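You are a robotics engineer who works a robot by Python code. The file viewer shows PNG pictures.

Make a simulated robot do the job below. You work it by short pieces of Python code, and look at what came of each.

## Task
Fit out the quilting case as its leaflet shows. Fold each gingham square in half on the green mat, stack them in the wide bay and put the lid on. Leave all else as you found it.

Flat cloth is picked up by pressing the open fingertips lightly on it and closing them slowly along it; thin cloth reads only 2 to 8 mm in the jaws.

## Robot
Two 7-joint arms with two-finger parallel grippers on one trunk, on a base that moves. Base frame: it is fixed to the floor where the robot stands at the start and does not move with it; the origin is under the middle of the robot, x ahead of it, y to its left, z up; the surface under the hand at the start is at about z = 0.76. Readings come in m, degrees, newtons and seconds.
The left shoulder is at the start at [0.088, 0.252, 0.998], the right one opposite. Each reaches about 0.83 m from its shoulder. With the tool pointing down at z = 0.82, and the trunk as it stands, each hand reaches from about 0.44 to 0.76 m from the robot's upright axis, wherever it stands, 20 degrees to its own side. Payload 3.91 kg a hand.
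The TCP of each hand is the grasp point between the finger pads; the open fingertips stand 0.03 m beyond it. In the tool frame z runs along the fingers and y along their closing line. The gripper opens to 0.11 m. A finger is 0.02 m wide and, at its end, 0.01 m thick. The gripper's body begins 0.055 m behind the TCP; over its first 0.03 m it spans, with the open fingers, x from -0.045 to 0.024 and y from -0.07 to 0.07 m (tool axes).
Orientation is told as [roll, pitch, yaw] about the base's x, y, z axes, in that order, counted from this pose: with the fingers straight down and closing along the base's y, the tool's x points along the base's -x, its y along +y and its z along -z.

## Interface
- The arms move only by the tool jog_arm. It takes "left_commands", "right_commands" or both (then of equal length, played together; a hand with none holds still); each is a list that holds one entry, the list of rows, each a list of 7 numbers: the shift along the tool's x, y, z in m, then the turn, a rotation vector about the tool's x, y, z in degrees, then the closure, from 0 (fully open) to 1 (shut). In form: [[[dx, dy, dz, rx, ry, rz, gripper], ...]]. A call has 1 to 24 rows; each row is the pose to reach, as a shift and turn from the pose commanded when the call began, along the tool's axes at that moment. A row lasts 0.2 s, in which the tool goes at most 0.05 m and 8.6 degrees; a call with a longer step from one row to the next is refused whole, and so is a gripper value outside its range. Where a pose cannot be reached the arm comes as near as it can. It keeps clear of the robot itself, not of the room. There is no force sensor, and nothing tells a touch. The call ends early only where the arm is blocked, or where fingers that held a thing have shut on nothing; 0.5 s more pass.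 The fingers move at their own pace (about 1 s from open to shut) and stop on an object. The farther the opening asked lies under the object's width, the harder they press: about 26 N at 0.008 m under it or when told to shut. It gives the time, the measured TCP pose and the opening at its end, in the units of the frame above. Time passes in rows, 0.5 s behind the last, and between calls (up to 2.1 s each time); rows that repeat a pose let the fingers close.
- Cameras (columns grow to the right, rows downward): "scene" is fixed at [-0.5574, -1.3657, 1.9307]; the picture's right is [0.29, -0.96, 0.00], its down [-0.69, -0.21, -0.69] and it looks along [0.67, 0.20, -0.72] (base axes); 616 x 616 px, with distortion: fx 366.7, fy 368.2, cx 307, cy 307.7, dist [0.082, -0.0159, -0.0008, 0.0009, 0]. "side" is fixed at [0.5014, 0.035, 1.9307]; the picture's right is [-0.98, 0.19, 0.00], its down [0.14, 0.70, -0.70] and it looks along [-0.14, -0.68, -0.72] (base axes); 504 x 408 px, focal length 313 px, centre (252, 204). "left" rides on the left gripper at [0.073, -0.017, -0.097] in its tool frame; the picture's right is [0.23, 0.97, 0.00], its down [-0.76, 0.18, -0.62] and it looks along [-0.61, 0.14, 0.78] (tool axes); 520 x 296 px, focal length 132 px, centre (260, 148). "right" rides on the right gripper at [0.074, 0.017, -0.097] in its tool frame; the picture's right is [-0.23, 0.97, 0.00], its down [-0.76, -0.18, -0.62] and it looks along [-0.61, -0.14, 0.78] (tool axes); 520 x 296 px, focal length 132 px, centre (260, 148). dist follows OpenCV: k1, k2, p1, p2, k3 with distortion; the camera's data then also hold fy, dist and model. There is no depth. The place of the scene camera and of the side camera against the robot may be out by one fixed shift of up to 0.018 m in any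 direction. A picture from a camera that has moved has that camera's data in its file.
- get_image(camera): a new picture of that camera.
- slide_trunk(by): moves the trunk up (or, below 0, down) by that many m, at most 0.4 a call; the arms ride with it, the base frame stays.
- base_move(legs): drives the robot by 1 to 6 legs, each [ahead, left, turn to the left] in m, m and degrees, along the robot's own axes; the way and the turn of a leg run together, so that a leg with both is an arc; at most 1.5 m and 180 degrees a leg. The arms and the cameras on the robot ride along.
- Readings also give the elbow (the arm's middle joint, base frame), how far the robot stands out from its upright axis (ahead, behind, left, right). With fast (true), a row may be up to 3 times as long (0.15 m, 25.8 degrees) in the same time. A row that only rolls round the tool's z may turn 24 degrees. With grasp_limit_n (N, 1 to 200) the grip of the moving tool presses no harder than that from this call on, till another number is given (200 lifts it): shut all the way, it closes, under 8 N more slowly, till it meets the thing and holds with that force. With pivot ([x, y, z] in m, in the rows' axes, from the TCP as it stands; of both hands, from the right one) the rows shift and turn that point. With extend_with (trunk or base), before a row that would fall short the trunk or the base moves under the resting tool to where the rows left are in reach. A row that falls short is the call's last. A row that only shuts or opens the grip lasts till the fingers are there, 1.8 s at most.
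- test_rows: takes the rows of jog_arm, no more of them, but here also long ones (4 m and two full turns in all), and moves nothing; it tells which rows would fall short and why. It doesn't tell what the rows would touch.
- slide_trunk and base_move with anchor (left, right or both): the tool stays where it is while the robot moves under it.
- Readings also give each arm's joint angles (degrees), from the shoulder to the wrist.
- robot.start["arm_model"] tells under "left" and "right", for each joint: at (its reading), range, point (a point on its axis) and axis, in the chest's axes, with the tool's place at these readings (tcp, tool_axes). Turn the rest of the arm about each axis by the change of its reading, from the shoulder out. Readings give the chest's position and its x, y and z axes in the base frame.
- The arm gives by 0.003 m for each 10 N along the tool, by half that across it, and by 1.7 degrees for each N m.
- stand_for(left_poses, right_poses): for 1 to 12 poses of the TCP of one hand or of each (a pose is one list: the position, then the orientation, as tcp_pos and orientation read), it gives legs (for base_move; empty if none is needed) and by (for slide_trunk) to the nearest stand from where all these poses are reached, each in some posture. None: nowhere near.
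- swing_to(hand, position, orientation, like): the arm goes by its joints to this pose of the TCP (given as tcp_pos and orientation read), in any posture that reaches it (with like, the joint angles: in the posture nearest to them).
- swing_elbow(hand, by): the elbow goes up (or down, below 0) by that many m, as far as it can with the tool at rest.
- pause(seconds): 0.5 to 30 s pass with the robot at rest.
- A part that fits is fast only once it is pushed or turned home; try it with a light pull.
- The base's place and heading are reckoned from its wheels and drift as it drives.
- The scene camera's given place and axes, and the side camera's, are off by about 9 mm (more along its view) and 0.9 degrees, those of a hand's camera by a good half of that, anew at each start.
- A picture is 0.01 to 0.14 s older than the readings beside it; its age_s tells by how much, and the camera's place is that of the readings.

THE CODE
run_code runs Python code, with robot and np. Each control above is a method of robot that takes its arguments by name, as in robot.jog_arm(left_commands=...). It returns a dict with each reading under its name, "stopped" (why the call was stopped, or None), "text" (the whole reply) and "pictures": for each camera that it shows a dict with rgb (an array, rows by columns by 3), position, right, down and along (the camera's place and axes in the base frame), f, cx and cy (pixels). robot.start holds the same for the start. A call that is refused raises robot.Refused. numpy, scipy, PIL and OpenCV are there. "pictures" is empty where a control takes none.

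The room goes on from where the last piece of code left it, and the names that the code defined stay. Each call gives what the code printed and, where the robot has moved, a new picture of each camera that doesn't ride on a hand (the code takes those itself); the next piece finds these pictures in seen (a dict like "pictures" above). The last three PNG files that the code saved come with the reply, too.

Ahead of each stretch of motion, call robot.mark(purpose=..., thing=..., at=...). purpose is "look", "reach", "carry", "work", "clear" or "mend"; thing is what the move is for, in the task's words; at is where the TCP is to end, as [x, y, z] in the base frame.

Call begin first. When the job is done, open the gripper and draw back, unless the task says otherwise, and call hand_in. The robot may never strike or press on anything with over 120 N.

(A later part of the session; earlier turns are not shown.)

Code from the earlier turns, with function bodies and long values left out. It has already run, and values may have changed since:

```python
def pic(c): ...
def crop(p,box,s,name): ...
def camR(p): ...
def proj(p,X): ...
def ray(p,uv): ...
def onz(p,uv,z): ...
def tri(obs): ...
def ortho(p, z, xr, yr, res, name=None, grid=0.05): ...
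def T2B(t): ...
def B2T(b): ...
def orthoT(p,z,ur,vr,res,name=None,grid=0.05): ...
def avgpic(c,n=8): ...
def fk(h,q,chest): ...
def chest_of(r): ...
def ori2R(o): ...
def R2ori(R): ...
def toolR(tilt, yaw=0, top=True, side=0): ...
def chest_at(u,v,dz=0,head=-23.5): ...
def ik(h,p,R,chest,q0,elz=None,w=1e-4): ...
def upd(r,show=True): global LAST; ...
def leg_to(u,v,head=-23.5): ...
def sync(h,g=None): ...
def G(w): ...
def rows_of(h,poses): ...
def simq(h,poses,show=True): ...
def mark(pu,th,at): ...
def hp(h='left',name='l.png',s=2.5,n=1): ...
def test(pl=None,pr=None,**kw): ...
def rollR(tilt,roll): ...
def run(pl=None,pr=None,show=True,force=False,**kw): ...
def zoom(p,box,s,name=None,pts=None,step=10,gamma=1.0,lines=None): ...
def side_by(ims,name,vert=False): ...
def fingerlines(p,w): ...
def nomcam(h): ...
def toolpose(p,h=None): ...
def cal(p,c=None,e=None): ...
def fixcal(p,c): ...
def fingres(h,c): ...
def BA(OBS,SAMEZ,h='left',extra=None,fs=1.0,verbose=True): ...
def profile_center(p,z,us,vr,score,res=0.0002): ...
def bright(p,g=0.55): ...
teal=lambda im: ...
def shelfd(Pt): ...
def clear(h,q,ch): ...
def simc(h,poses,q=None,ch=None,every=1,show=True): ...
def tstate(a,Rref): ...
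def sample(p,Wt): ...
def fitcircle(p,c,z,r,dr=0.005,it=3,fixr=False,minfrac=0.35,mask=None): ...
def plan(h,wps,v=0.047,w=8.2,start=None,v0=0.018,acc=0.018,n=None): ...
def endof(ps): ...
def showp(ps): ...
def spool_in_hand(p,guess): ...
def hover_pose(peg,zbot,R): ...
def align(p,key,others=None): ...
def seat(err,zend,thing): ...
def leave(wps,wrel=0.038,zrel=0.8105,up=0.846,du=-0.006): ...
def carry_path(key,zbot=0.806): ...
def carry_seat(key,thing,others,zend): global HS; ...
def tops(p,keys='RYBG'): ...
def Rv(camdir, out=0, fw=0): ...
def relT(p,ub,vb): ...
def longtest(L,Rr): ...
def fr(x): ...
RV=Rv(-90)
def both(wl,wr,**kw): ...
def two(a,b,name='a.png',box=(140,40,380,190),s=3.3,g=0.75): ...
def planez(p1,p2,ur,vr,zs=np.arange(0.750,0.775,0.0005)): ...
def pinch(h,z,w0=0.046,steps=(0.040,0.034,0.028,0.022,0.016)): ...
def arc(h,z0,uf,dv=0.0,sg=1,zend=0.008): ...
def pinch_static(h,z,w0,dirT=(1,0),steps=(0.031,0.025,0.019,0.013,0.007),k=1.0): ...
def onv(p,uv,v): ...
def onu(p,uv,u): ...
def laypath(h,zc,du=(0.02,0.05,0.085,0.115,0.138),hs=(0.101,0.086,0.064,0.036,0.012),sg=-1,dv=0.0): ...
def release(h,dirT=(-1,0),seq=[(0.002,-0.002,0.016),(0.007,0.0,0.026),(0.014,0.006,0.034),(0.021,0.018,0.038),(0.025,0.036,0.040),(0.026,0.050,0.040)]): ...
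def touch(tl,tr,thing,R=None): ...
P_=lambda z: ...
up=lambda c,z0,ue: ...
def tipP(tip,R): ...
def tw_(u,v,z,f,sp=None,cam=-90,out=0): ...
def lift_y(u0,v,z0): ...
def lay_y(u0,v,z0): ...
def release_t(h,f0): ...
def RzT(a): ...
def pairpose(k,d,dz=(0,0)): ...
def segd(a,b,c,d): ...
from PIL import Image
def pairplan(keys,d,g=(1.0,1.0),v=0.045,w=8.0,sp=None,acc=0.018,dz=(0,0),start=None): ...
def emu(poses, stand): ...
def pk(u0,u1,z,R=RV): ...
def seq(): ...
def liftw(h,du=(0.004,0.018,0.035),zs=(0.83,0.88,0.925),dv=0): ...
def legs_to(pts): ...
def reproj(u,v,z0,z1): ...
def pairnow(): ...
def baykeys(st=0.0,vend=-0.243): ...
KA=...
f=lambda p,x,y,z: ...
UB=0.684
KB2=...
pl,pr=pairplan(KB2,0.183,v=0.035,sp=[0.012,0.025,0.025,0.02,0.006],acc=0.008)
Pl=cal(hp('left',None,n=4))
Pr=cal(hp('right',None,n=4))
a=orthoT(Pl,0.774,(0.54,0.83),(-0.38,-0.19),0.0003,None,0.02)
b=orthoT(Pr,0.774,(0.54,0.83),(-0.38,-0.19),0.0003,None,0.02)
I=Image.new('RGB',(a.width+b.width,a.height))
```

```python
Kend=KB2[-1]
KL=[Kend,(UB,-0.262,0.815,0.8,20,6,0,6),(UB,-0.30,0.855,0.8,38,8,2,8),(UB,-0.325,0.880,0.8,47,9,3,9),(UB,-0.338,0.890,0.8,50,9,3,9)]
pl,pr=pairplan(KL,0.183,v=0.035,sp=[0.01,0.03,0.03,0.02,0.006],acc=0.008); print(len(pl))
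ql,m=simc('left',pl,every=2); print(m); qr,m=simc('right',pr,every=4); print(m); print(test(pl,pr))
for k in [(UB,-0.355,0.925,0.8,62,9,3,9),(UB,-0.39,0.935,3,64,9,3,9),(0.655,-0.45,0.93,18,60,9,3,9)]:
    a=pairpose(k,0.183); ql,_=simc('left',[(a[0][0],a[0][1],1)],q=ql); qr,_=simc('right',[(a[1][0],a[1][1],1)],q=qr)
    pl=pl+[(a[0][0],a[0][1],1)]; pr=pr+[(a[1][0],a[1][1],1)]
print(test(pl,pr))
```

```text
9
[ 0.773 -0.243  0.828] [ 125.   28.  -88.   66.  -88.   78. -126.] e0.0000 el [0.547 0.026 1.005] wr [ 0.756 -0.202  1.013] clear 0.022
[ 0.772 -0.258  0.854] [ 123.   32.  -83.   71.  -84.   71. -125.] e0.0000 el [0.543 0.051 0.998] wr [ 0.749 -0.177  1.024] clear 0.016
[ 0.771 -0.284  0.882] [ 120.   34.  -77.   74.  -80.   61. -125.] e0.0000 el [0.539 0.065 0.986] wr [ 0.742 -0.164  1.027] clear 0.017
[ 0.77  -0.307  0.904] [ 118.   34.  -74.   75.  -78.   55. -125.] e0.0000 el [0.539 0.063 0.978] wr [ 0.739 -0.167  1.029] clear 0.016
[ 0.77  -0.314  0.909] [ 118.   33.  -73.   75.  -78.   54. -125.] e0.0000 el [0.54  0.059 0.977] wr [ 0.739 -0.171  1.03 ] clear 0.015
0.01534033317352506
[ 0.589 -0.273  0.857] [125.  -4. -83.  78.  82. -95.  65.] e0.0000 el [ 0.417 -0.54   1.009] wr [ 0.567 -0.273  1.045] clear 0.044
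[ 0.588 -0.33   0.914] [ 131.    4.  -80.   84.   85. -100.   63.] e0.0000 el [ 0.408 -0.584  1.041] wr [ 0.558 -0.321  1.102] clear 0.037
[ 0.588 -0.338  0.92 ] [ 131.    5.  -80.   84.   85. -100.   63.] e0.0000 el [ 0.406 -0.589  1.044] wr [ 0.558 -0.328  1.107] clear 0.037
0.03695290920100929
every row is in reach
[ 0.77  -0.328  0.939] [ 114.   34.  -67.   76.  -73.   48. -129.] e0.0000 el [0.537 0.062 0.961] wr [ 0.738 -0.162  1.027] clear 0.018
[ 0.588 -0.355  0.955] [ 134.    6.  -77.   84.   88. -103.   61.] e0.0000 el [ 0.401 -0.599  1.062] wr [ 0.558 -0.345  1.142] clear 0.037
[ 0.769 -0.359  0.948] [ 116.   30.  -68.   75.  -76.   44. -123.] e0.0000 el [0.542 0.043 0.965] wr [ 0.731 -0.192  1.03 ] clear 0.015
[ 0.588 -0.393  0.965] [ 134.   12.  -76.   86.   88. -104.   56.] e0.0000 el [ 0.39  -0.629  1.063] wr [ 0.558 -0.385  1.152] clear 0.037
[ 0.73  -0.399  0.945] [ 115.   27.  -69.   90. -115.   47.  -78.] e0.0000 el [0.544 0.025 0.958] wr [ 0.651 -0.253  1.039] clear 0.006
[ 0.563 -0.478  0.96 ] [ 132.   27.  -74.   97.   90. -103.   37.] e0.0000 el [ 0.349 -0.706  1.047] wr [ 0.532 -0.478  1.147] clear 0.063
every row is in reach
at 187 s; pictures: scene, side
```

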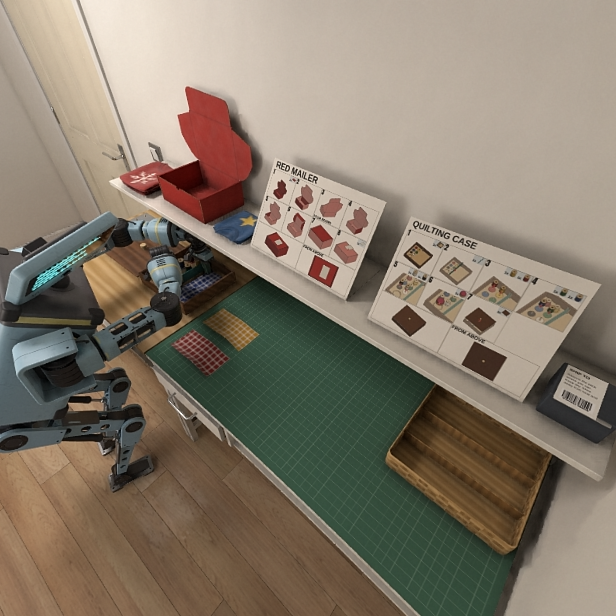

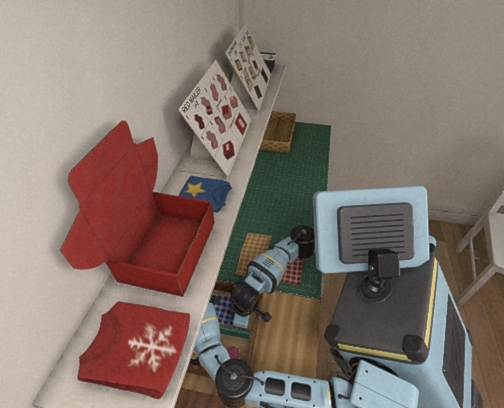

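```python
KL=[Kend,(UB,-0.258,0.815,0.8,20,6,0,6),(UB,-0.293,0.855,0.8,38,8,2,8),(UB,-0.320,0.880,0.8,46,9,3,9),(UB,-0.335,0.889,0.8,48,9,3,9)]
pl,pr=pairplan(KL,0.183,v=0.035,sp=[0.01,0.03,0.03,0.02,0.006],acc=0.008)
mark('mend','blue gingham square',B2T(pl[-1][0])); run(pl,pr)
Pl=cal(hp('left','l.png',n=2)); Pr=cal(hp('right',None,n=3)); crop(Pr,(190,50,350,170),8,'r.png')
```

```text
left T [ 0.7702 -0.3124  0.909 ] err mm [-0.3 -0.6  0.2] deg [-0.07  0.2  -0.02] w 0.002 el [0.541 0.058 0.983] q [ 120.   33.  -75.   75.  -78.   56. -125.] chestz 1.0158 t 189.6
right T [ 0.5887 -0.3346  0.9183] err mm [ 1.   0.2 -0.3] deg [0.03 0.19 0.13] w 0.002 el [ 0.407 -0.586  1.043] q [ 131.    4.  -80.   84.   85. -100.   62.] chestz 1.0158 t 189.6
at 190 s; pictures: scene, side, l.png, r.png
```

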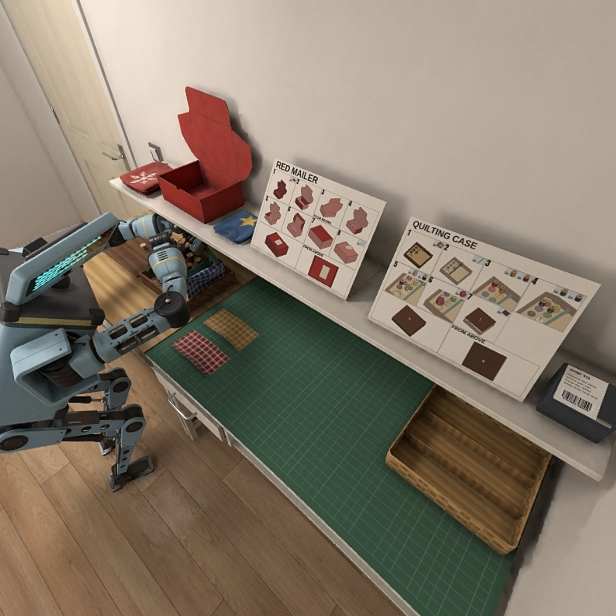

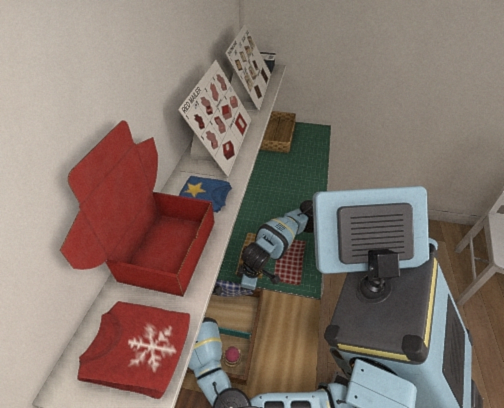

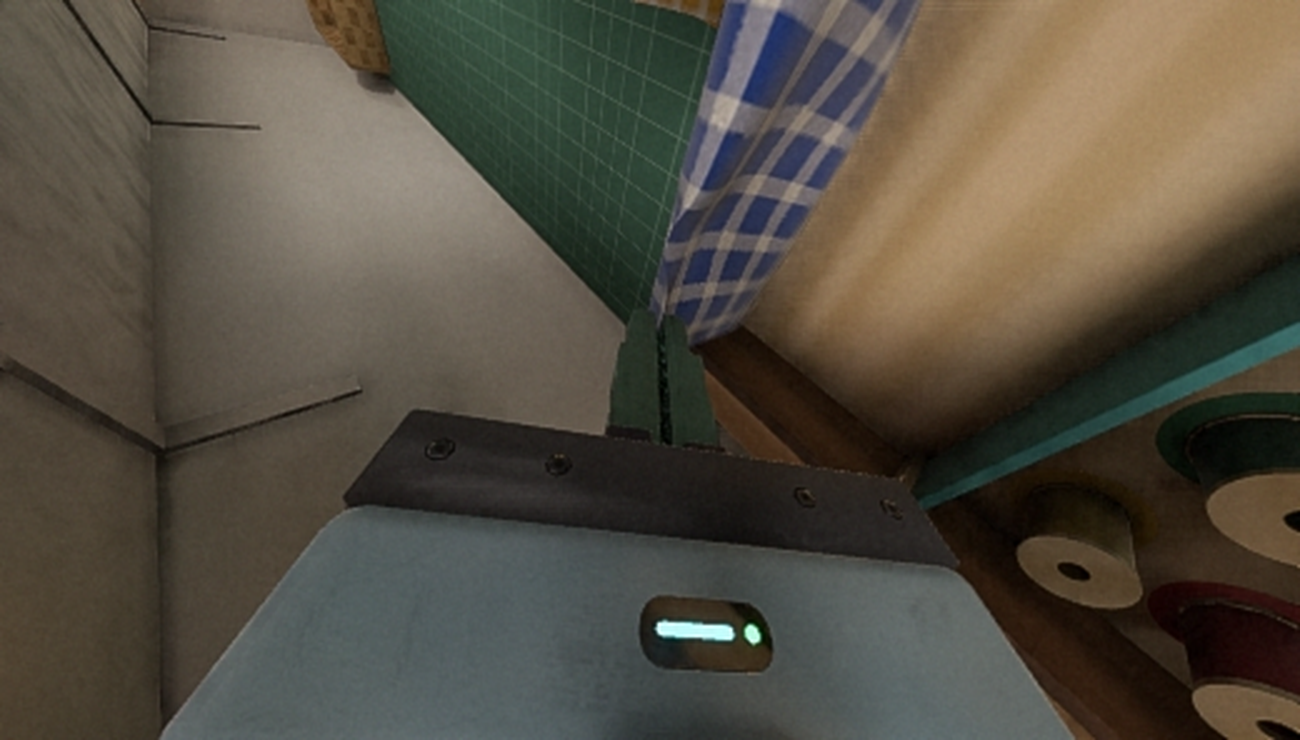

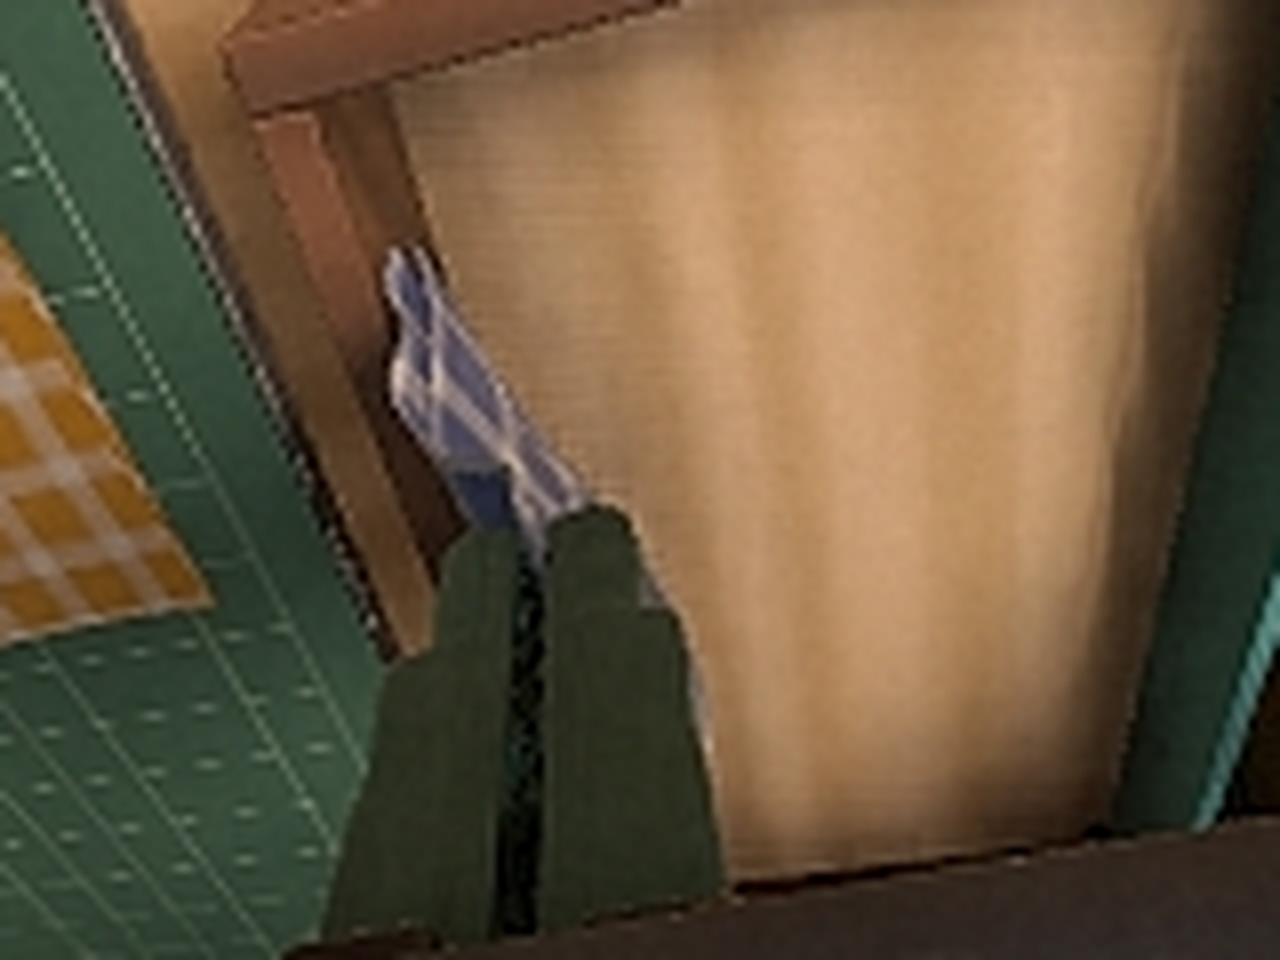

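```python
def laykeys(st=0.0,vend=-0.237):
    return [(UB,-0.327,0.874+st,0.8,44+st*300,9,3,9),(UB,-0.307,0.857+st,0.8,38+st*300,8,3,8),(UB,-0.282,0.835+st,0.8,29+st*300,7,2,7),(UB,-0.257,0.807+st,0.8,17+st*200,6,1,6),(UB,vend,0.783+st,0.8,4+st*200,4,0,4)]
KD=[KL[-1]]+laykeys()
pl,pr=pairplan(KD,0.183,v=0.028,w=6,sp=[0.01,0.016,0.02,0.022,0.02,0.006],acc=0.006); print(len(pl),simc('left',pl,show=False)[1])
mark('mend','blue gingham square',B2T(pl[-1][0])); run(pl,pr)
def baylook(z=0.774):
    Pl=cal(hp('left',None,n=3)); Pr=cal(hp('right',None,n=3))
    a=orthoT(Pl,z,(0.54,0.83),(-0.38,-0.19),0.0003,None,0.02); b=orthoT(Pr,z,(0.54,0.83),(-0.38,-0.19),0.0003,None,0.02)
    I=Image.new('RGB',(a.width+b.width,a.height)); I.paste(a,(0,0)); I.paste(b,(a.width,0)); I.save('l.png'); return Pl,Pr
Pl,Pr=baylook()
```

```text
11 0.0136564415848816
left T [ 0.7731 -0.2338  0.8123] err mm [-0.3 -0.2 -0.6] deg [ 0.11 -0.11 -0.17] w 0.002 el [0.55  0.005 1.011] q [ 127.   24.  -94.   62.  -88.   82. -126.] chestz 1.0159 t 192.9
right T [ 0.5908 -0.2384  0.8127] err mm [ 0.3 -0.1 -0.2] deg [0.2  0.1  0.11] w 0.002 el [ 0.418 -0.503  0.984] q [122. -10. -85.  70.  81. -92.  63.] chestz 1.0159 t 192.9
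at 193 s; pictures: scene, side, l.png
```

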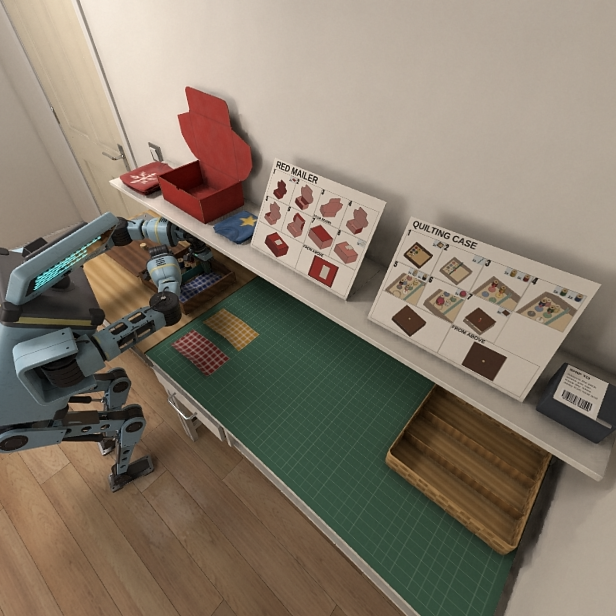

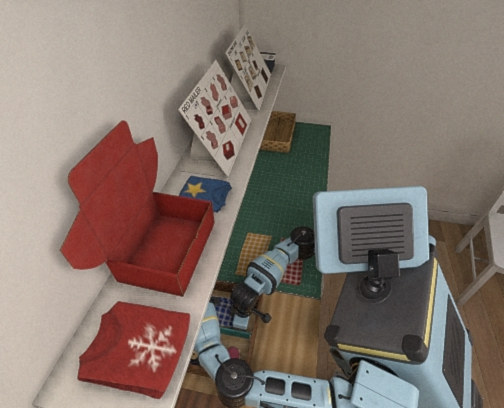

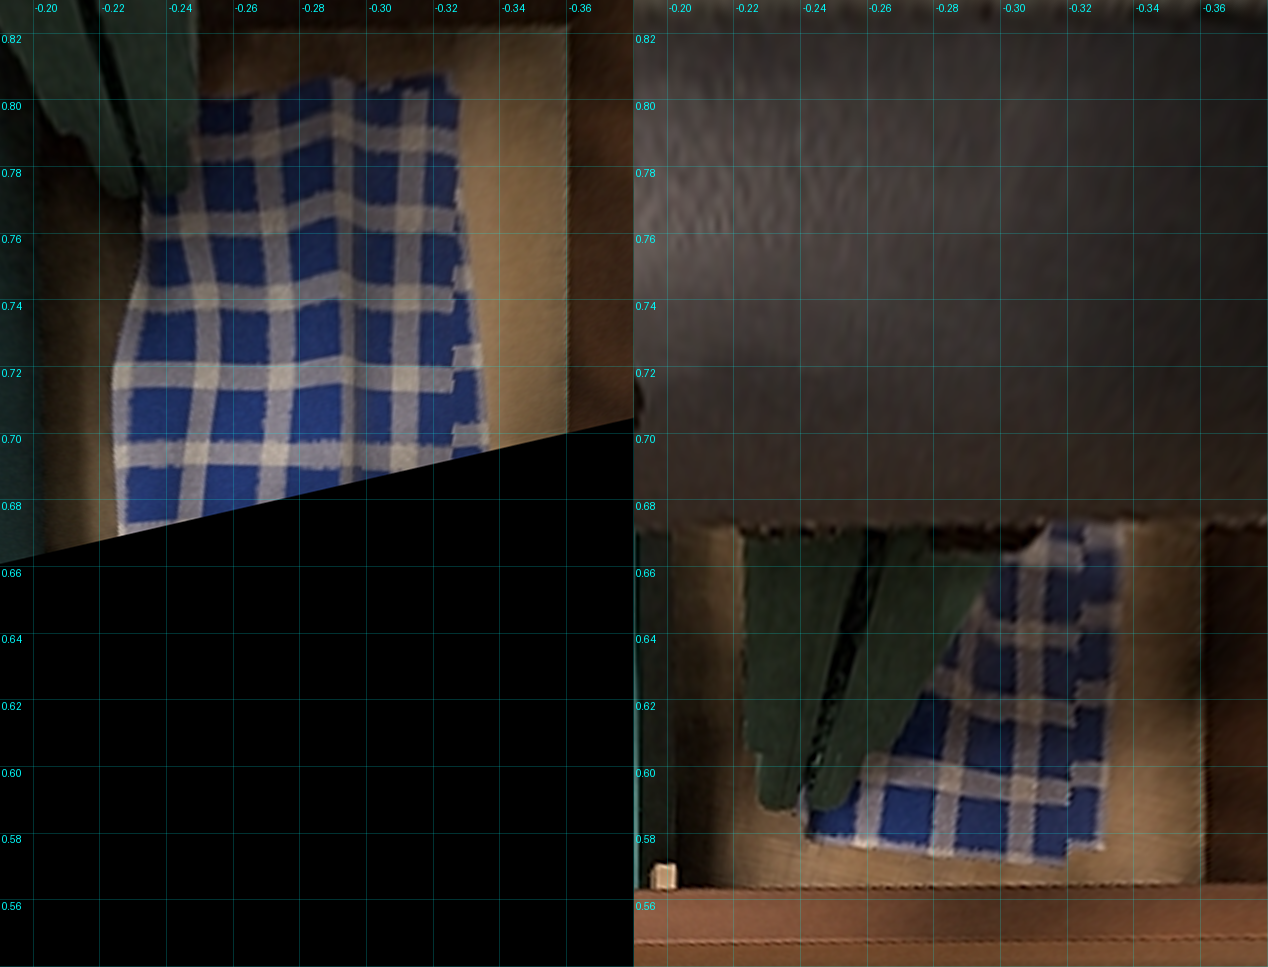

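```python
def bayrelease(st=0.0,vend=-0.237,d=0.183):
    l0=4+st*200
    ks=[((UB,vend+0.001,0.782+st,0.8,l0,4,0,4),0.012),((UB,vend+0.004,0.783+st,0.8,l0,4,0,4),0.020),((UB,vend+0.006,0.787+st,0.8,l0,4,0,4),0.021),
        ((UB,vend+0.006,0.797+st,0.8,l0+3,5,0,5),0.021),((UB,vend+0.004,0.813+st*0.7,0.8,l0+10,6,0,6),0.021),((UB,vend-0.002,0.830+st*0.4,0.8,l0+17,7,1,7),0.021),((UB,vend-0.014,0.843+st*0.2,0.8,l0+24,8,2,8),0.021),((UB,vend-0.028,0.848,0.8,32,8,2,8),0.021)]
    Q=[(pairpose(k,d),G(w)) for k,w in ks]
    return [(q[0][0],q[0][1],g) for q,g in Q],[(q[1][0],q[1][1],g) for q,g in Q],ks[-1][0]
pl,pr,Kout=bayrelease(); print(simc('left',pl,show=False)[1])
mark('clear','blue gingham square',B2T(pl[-1][0])); run(pl,pr)
Pl,Pr=baylook(); crop(Pl,(0,0,520,296),2.5,'r.png')
```

```text
0.005292900823418101
left T [ 0.771  -0.2481  0.8733] err mm [-0.1 -0.   0.1] deg [-0.12 -0.33  0.02] w 0.02 el [0.536 0.078 0.999] q [ 123.   37.  -81.   76.  -81.   66. -126.] chestz 1.0165 t 195.0
right T [ 0.5886 -0.2653  0.8777] err mm [0.3 0.  0. ] deg [ 0.22 -0.1   0.15] w 0.02 el [ 0.418 -0.529  1.022] q [128.  -6. -82.  77.  82. -96.  66.] chestz 1.0165 t 195.0
at 195 s; pictures: scene, side, l.png, r.png
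```

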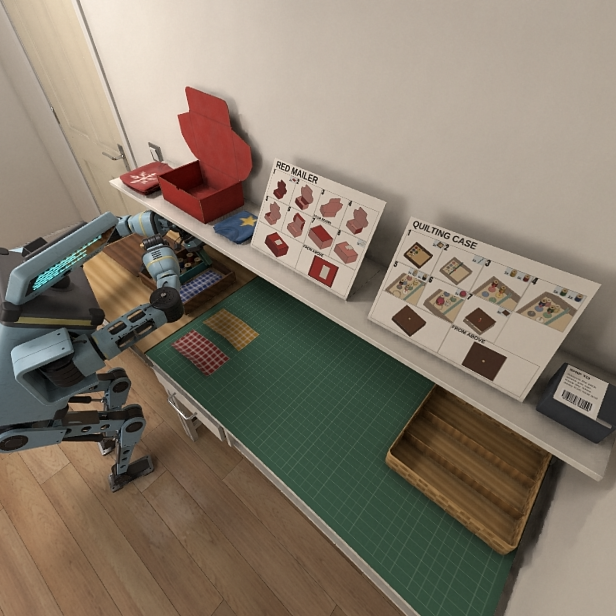

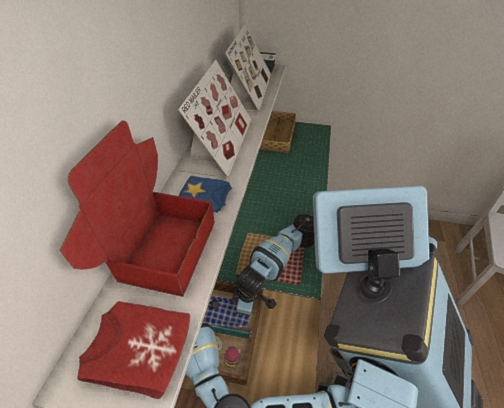

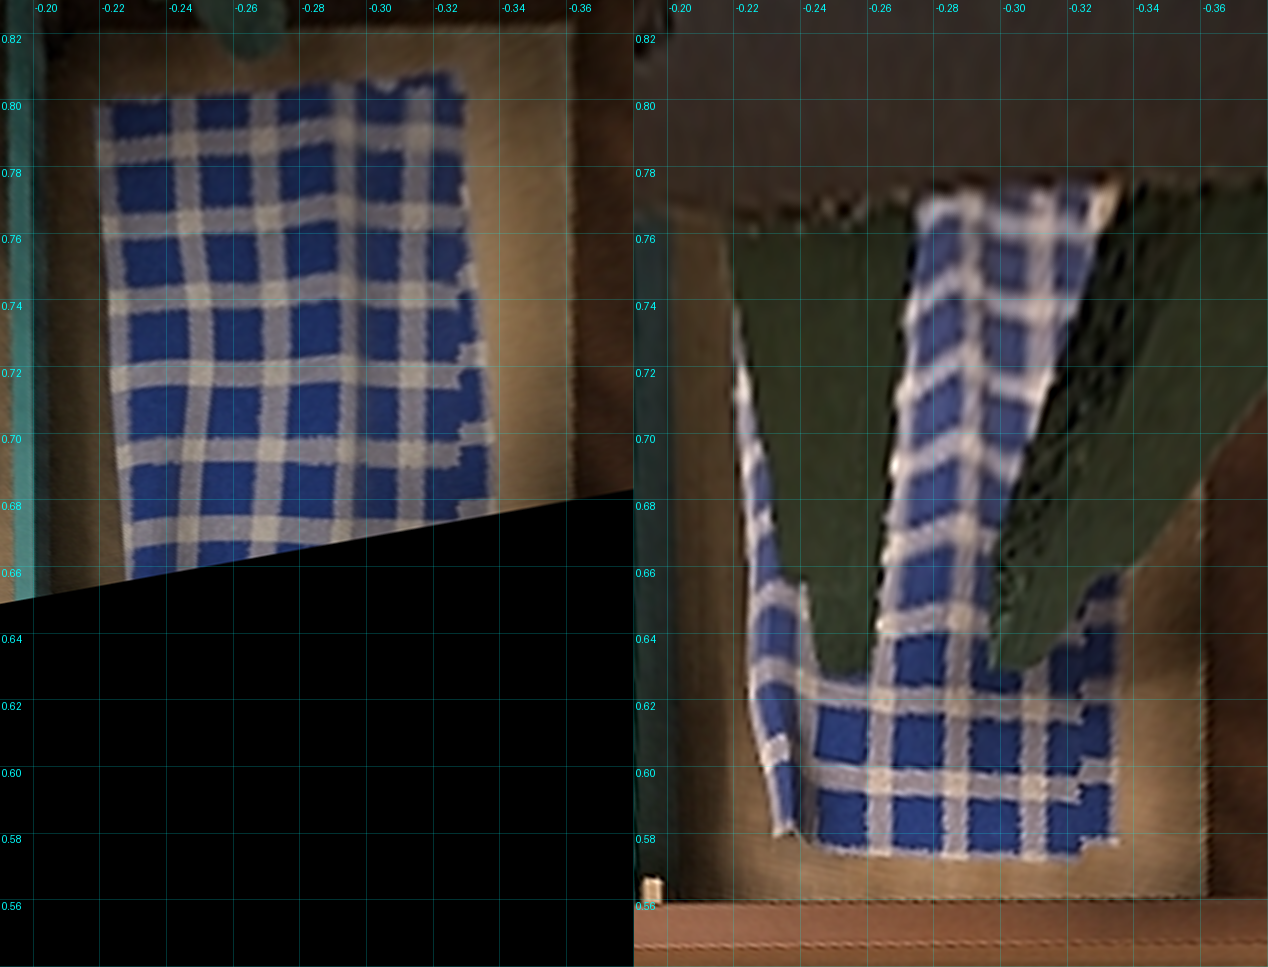

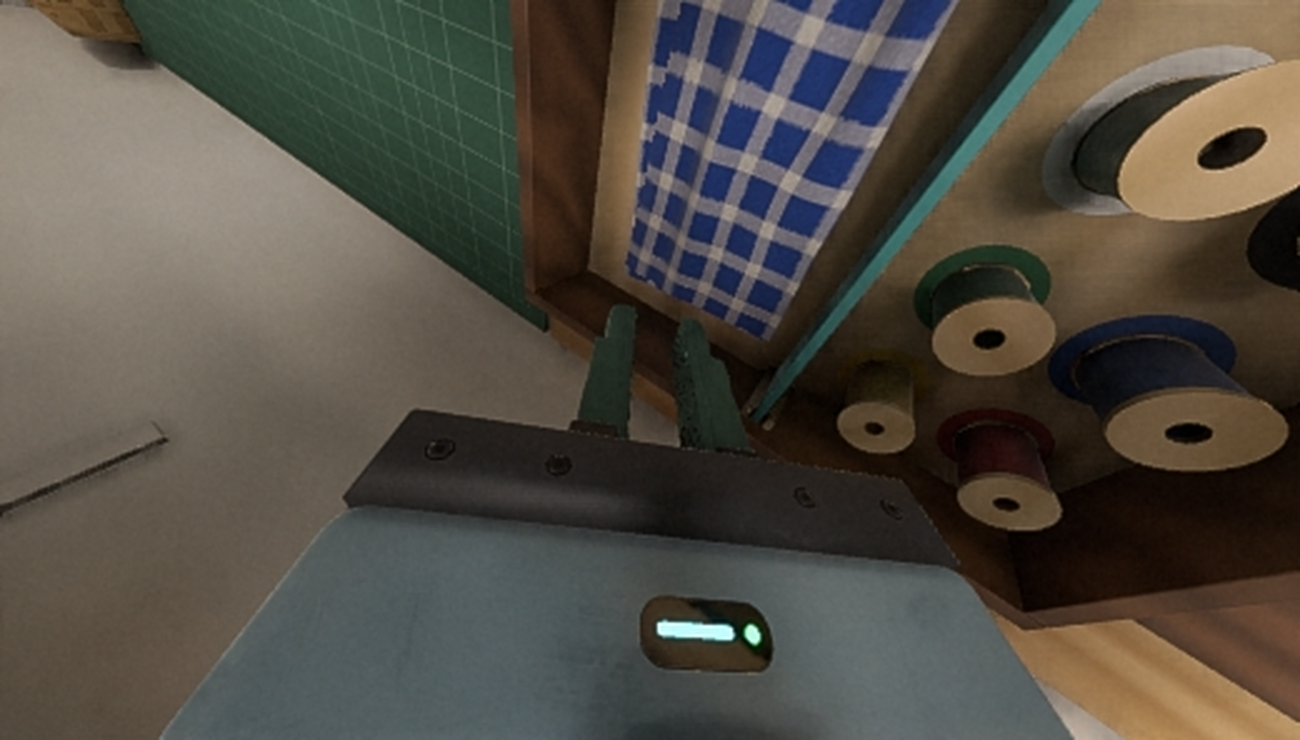

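```python
crop(Pr,(180,60,330,180),8,'r.png')
D=avgpic('side',3); S=avgpic('scene',3)
crop(D,(195,270,275,350),12,'d.png'); crop(S,(160,250,250,320),12,'s.png')
```

```text
at 195 s; pictures: r.png, d.png, s.png
```

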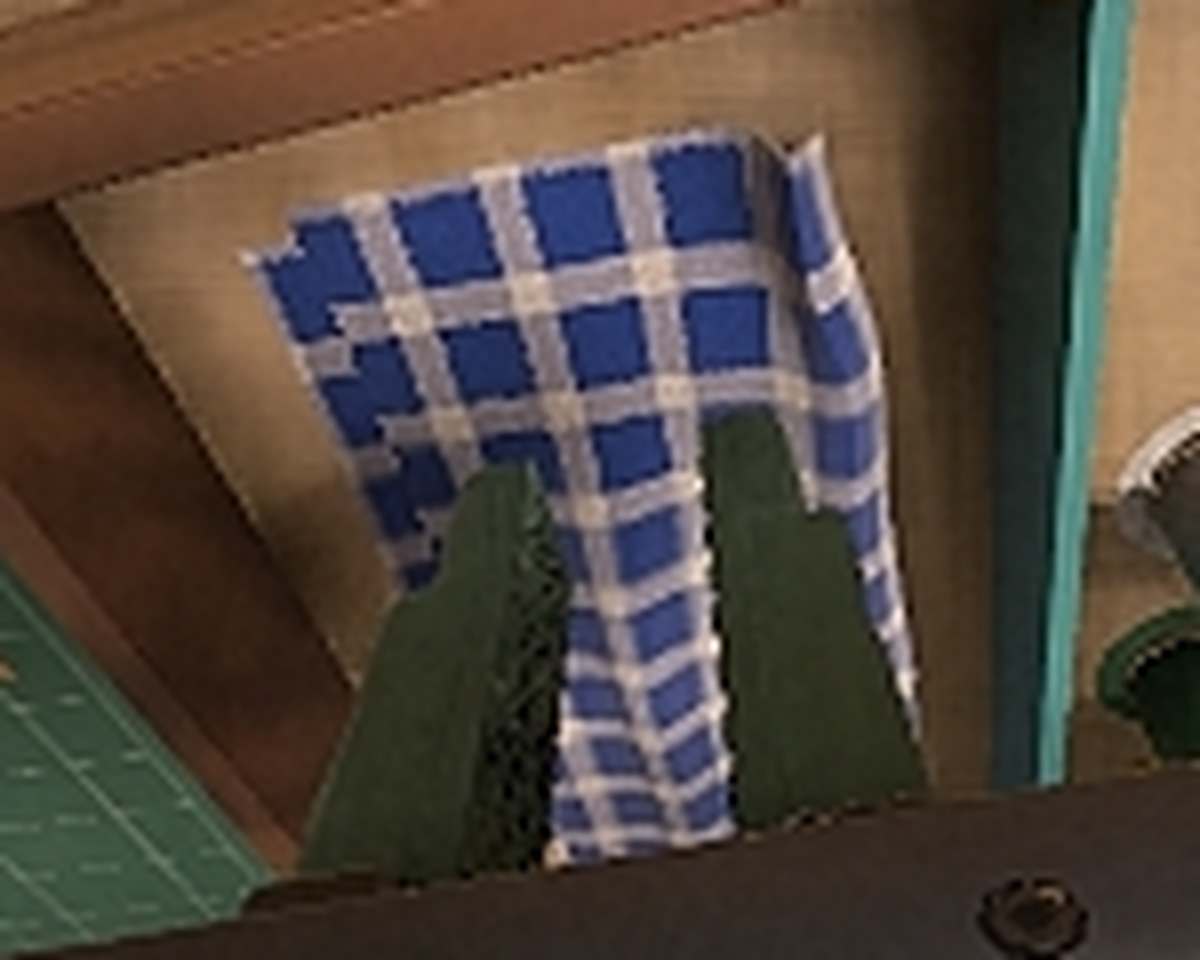

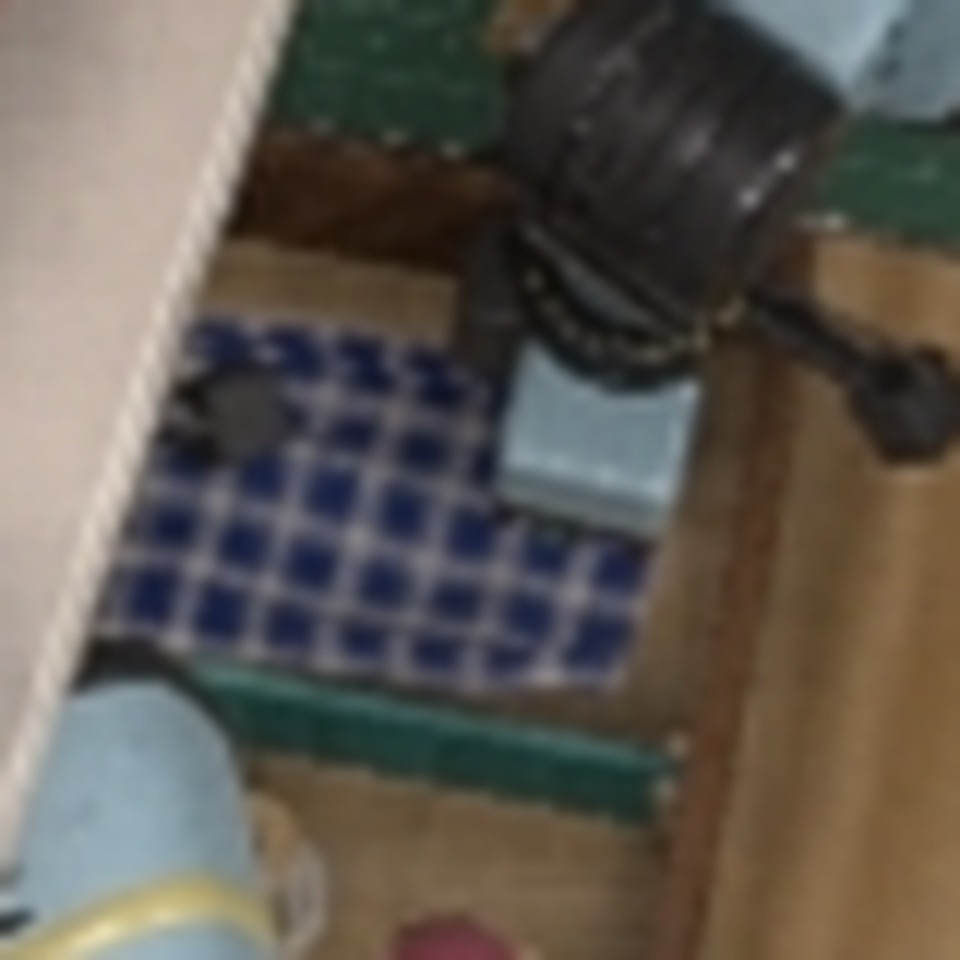

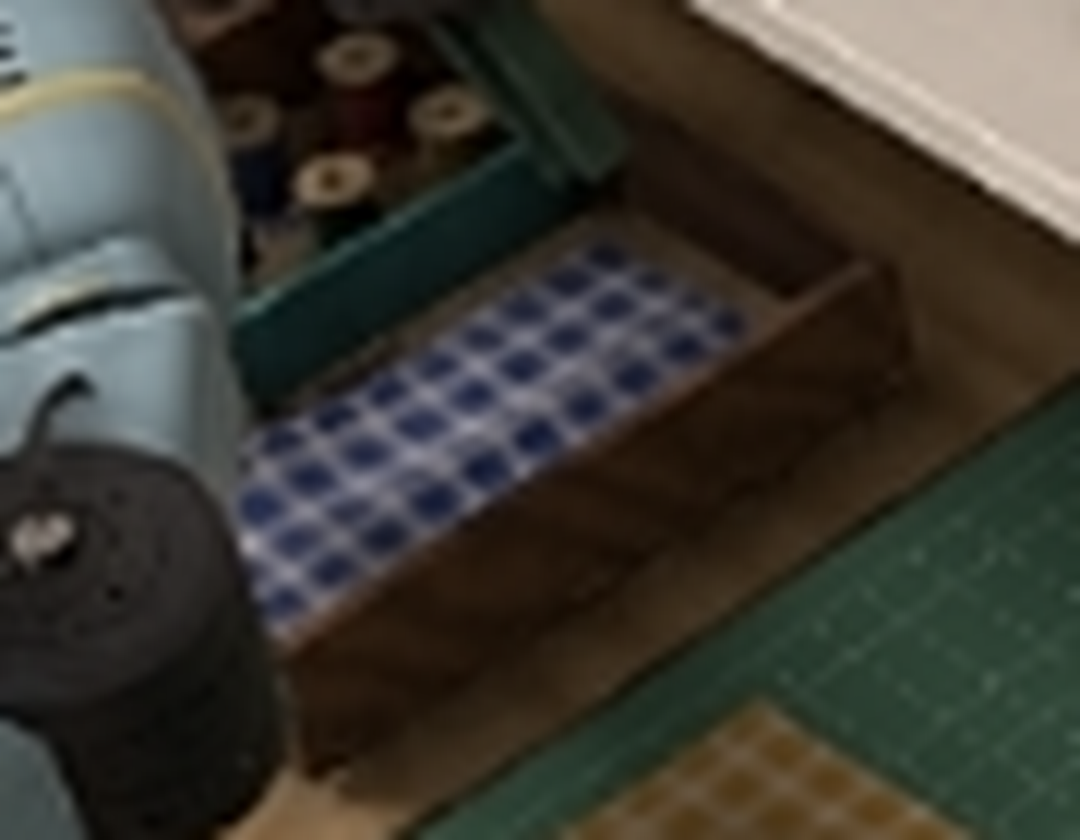

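```python
KR=[Kout,(0.675,-0.36,0.850,6,35,8,3,8),(0.60,-0.475,0.848,40,24,6,3,3),(0.48,-0.55,0.828,77,5,0,0,0),(0.4105,-0.572,0.797,89.3,0,0,0,0)]
pl,pr=pairplan(KR,[0.183,0.185,0.188,0.192,0.192],v=0.047,w=8.2,sp=[0.018,0.047,0.047,0.047,0.008],acc=0.018); print(len(pl))
gs=np.interp(np.arange(len(pl)),[0,6,10],[G(0.021),G(0.021),G(0.036)])
pl=[(p,R,g) for (p,R,_),g in zip(pl,gs)]; pr=[(p,R,g) for (p,R,_),g in zip(pr,gs)]
print(simc('left',pl,every=3)[1],simc('right',pr,show=False)[1]); 
tx=test(pl+[(T2B([0.412,-0.476,0.792]),RV,1)],pr+[(T2B([0.409,-0.668,0.792]),RV,1)]); print(tx)
```

```text
16
[ 0.76  -0.338  0.874] [ 124.   27.  -83.   73.  -87.   60. -111.] e0.0000 el [0.548 0.02  1.001] wr [ 0.721 -0.234  1.028] clear 0.012
[ 0.702 -0.39   0.875] [ 130.   19.  -90.   82. -102.   67.  -69.] e0.0000 el [ 0.549 -0.026  1.029] wr [ 0.64  -0.32   1.041] clear 0.004
[ 0.625 -0.421  0.874] [ 133.    9.  -92.   84. -100.   81.  -37.] e0.0000 el [ 0.541 -0.084  1.049] wr [ 0.567 -0.392  1.053] clear 0.035
[ 0.534 -0.447  0.864] [132.   0. -90.  85. -91.  90. -10.] e0.0000 el [ 0.528 -0.131  1.045] wr [ 0.508 -0.439  1.052] clear 0.073
[ 0.426 -0.473  0.833] [129.  -8. -90.  89. -87.  90.  19.] e0.0000 el [ 0.51  -0.177  1.024] wr [ 0.424 -0.473  1.023] clear 0.104
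[ 0.412 -0.476  0.827] [128.  -9. -91.  89. -87.  89.  23.] e0.0000 el [ 0.507 -0.182  1.021] wr [ 0.412 -0.476  1.017] clear 0.109
0.0030634952578325186 0.04029176539205074
every row is in reach
at 195 s; pictures: scene, side
```

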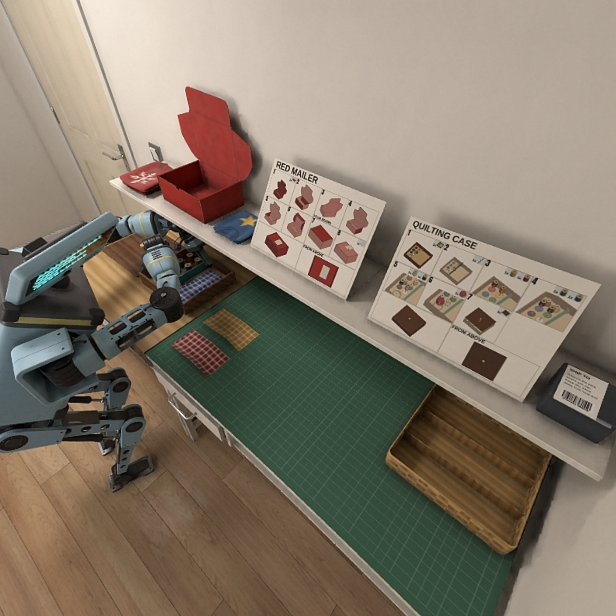

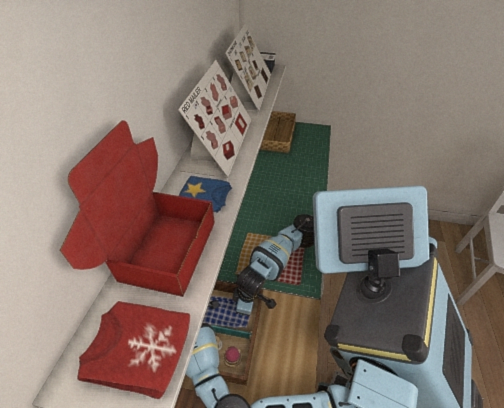

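```python
mark('reach','red gingham square',B2T(pl[-1][0])); run(pl,pr)
def foldlook(u0):
    pr_=cal(hp('right',None,n=3)); pl_=cal(hp('left',None,n=3))
    a=orthoT(pl_,0.770,(u0-0.05,u0+0.15),(-0.60,-0.40),0.0004,None,0.02); b=orthoT(pr_,0.770,(u0-0.05,u0+0.15),(-0.74,-0.54),0.0004,None,0.02)
    I=Image.new('RGB',(a.width+b.width,a.height)); I.paste(a,(0,0)); I.paste(b,(a.width,0)); I.save('l.png')
foldlook(0.40)
```

```text
left T [ 0.411  -0.475   0.8265] err mm [-0.7  1.  -0.5] deg [-0.2 -0.1  0.1] w 0.0356 el [ 0.507 -0.182  1.029] q [130.  -9. -92.  90. -86.  87.  23.] chestz 1.0168 t 198.6
right T [ 0.4092 -0.6678  0.8272] err mm [-0.1  0.2  0.2] deg [ 0.2 -0.2 -0. ] w 0.0361 el [ 0.148 -0.833  0.99 ] q [117.  69. -78. 122.  90. -95. -51.] chestz 1.0168 t 198.6
at 199 s; pictures: scene, side, l.png
```

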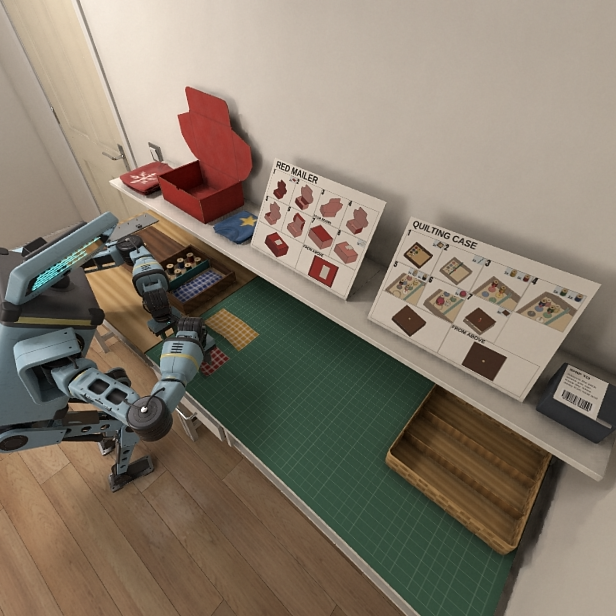

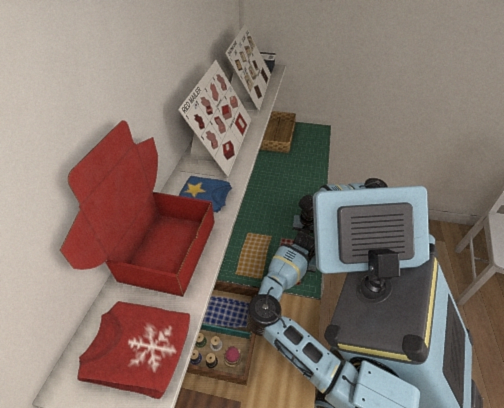

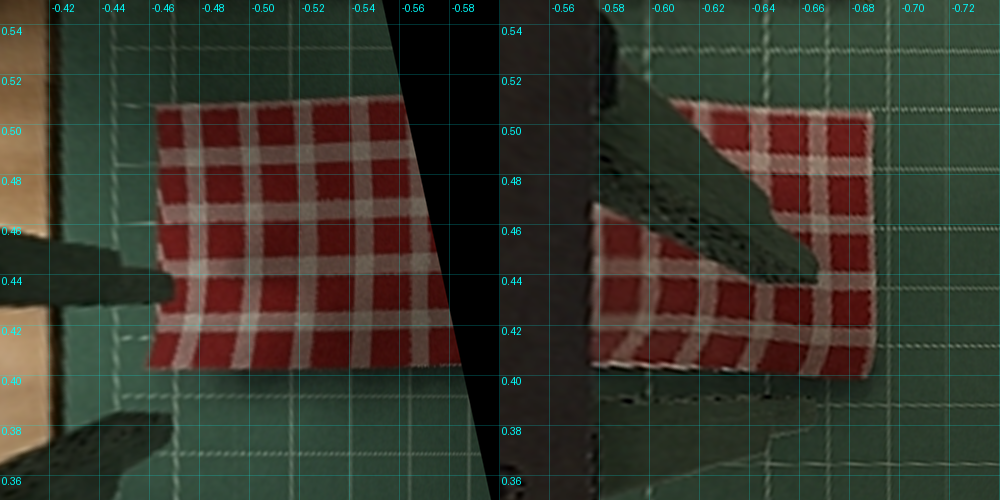

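```python
ex=touch((0.413,-0.481,0.7930),(0.410,-0.671,0.7940),'red gingham square'); print(ex)
```

```text
left T [ 0.4126 -0.4807  0.7927] err mm [-0.4  0.3 -0.3] deg [-0.2 -0.1  0. ] w 0.0356 el [ 0.506 -0.187  1.009] q [127. -10. -95.  88. -89.  85.  22.] chestz 1.0155 t 199.9
right T [ 0.4098 -0.6701  0.7948] err mm [-0.2  0.9  0.8] deg [ 0.1 -0.2 -0.2] w 0.0361 el [ 0.147 -0.832  0.985] q [116.  69. -83. 122.  86. -90. -52.] chestz 1.0155 t 199.9
[np.float64(-0.000300000000000078), np.float64(0.0007999999999999119)]
at 200 s; pictures: scene, side
```

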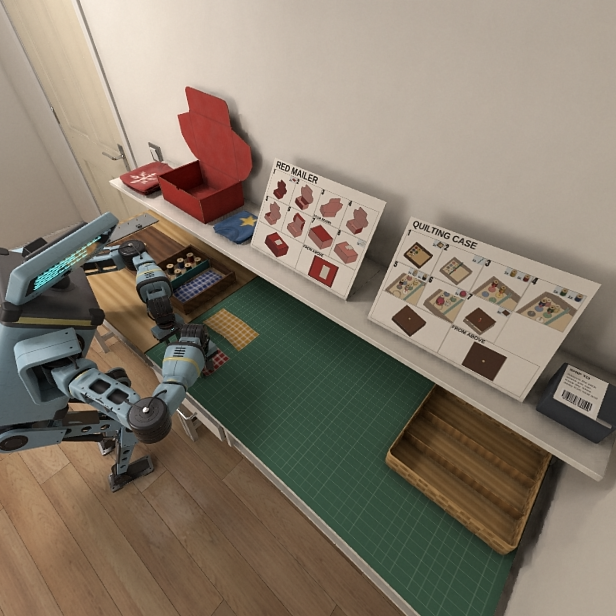

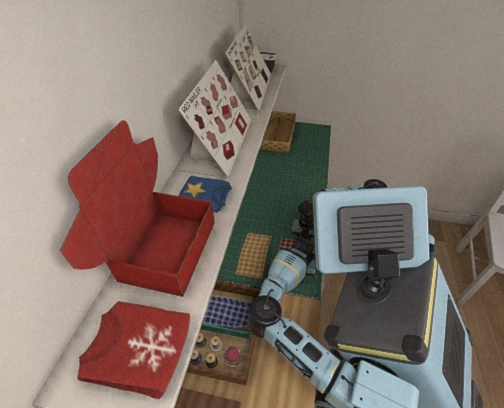

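```python
mark('reach','red gingham square',(0.429,-0.481,0.791))
run(pinch_static('left',0.7905,0.036),pinch_static('right',0.7930,0.036))
a=hp('left',None); b=hp('right',None)
two(a,b,'l.png',(130,0,390,200),2.5)
```

```text
left T [ 0.4284 -0.481   0.7926] err mm [-1.1  0.   2.1] deg [-0.1 -0.1 -0.3] w 0.0022 el [ 0.507 -0.183  1.008] q [127.  -9. -95.  86. -88.  85.  19.] chestz 1.0156 t 201.9
right T [ 0.4255 -0.6702  0.7951] err mm [-1.   0.8  2.1] deg [ 0.1  0.1 -0.1] w 0.0099 el [ 0.162 -0.829  0.982] q [116.  66. -83. 118.  86. -91. -53.] chestz 1.0156 t 201.9
at 202 s; pictures: scene, side, l.png
```

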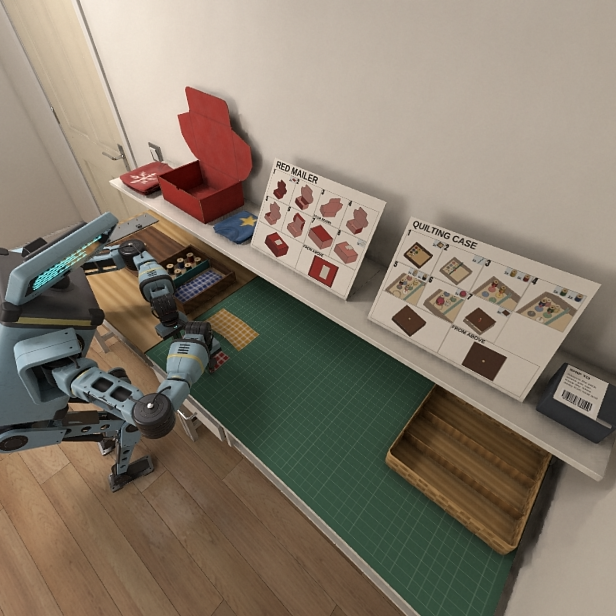

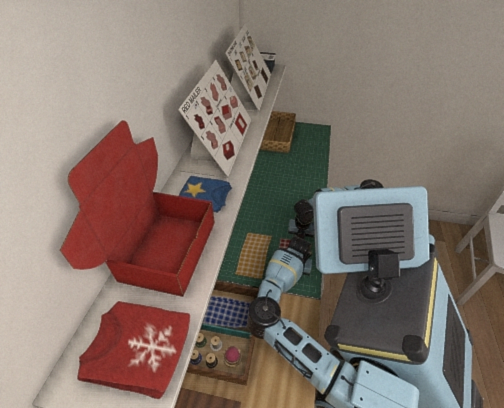

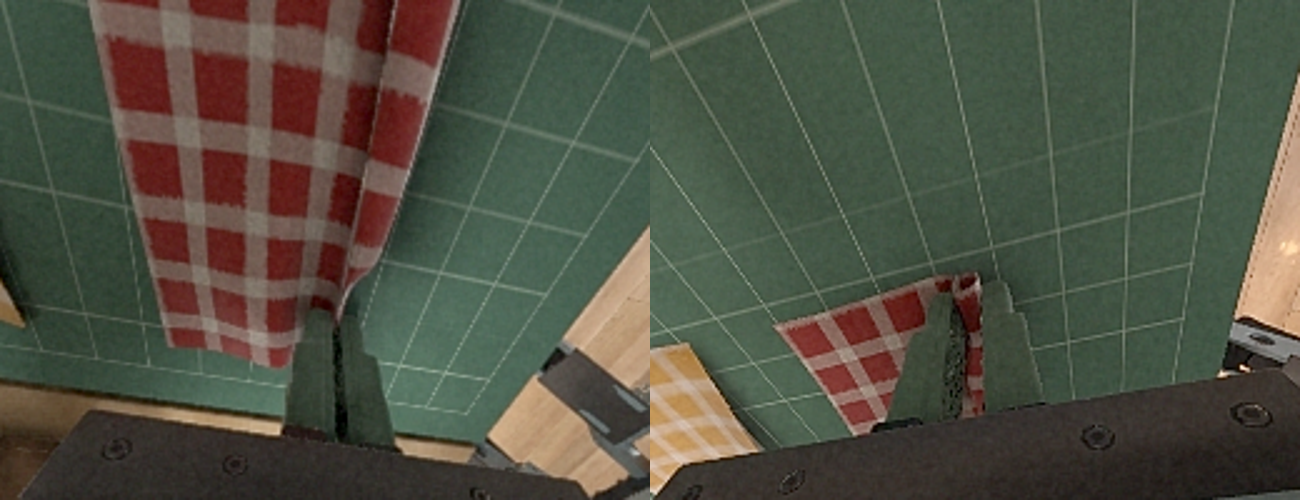

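```python
cc,psi,d=pairnow(); print(cc,psi,d)
K1=[(*cc,psi,0,0,0,0),(cc[0]+0.004,cc[1],0.80,psi,0,0,0,0),(cc[0]+0.02,cc[1]+0.002,0.85,psi-1,3,0,0,0),(cc[0]+0.05,cc[1]+0.010,0.893,psi-5,10,2,2,0)]
pl,pr=pairplan(K1,[d,d,d-0.002,d-0.004],v=0.03,sp=[0.008,0.03,0.03,0.012],acc=0.008); print(len(pl),simc('left',pl,show=False)[1])
mark('carry','red gingham square',B2T(pl[-1][0])); run(pl,pr)
a=hp('left',None); b=hp('right',None)
two(a,b,'l.png',(160,0,360,170),3.2)
```

```text
[ 0.428  -0.576   0.7617] 89.09540496626732 0.1900401273415697
7 0.09572075668109647
left T [ 0.4828 -0.4739  0.923 ] err mm [0.5 0.1 0.5] deg [0.15 0.19 0.06] w 0.002 el [ 0.5   -0.174  1.089] q [140.  -8. -88.  81. -85.  96.   8.] chestz 1.017 t 203.9
right T [ 0.4674 -0.6582  0.923 ] err mm [0.  0.2 0. ] deg [ 0.08 -0.21  0.1 ] w 0.0095 el [ 0.209 -0.814  1.025] q [ 129.   58.  -75.  109.   96. -104.  -47.] chestz 1.017 t 203.9
at 204 s; pictures: scene, side, l.png
```

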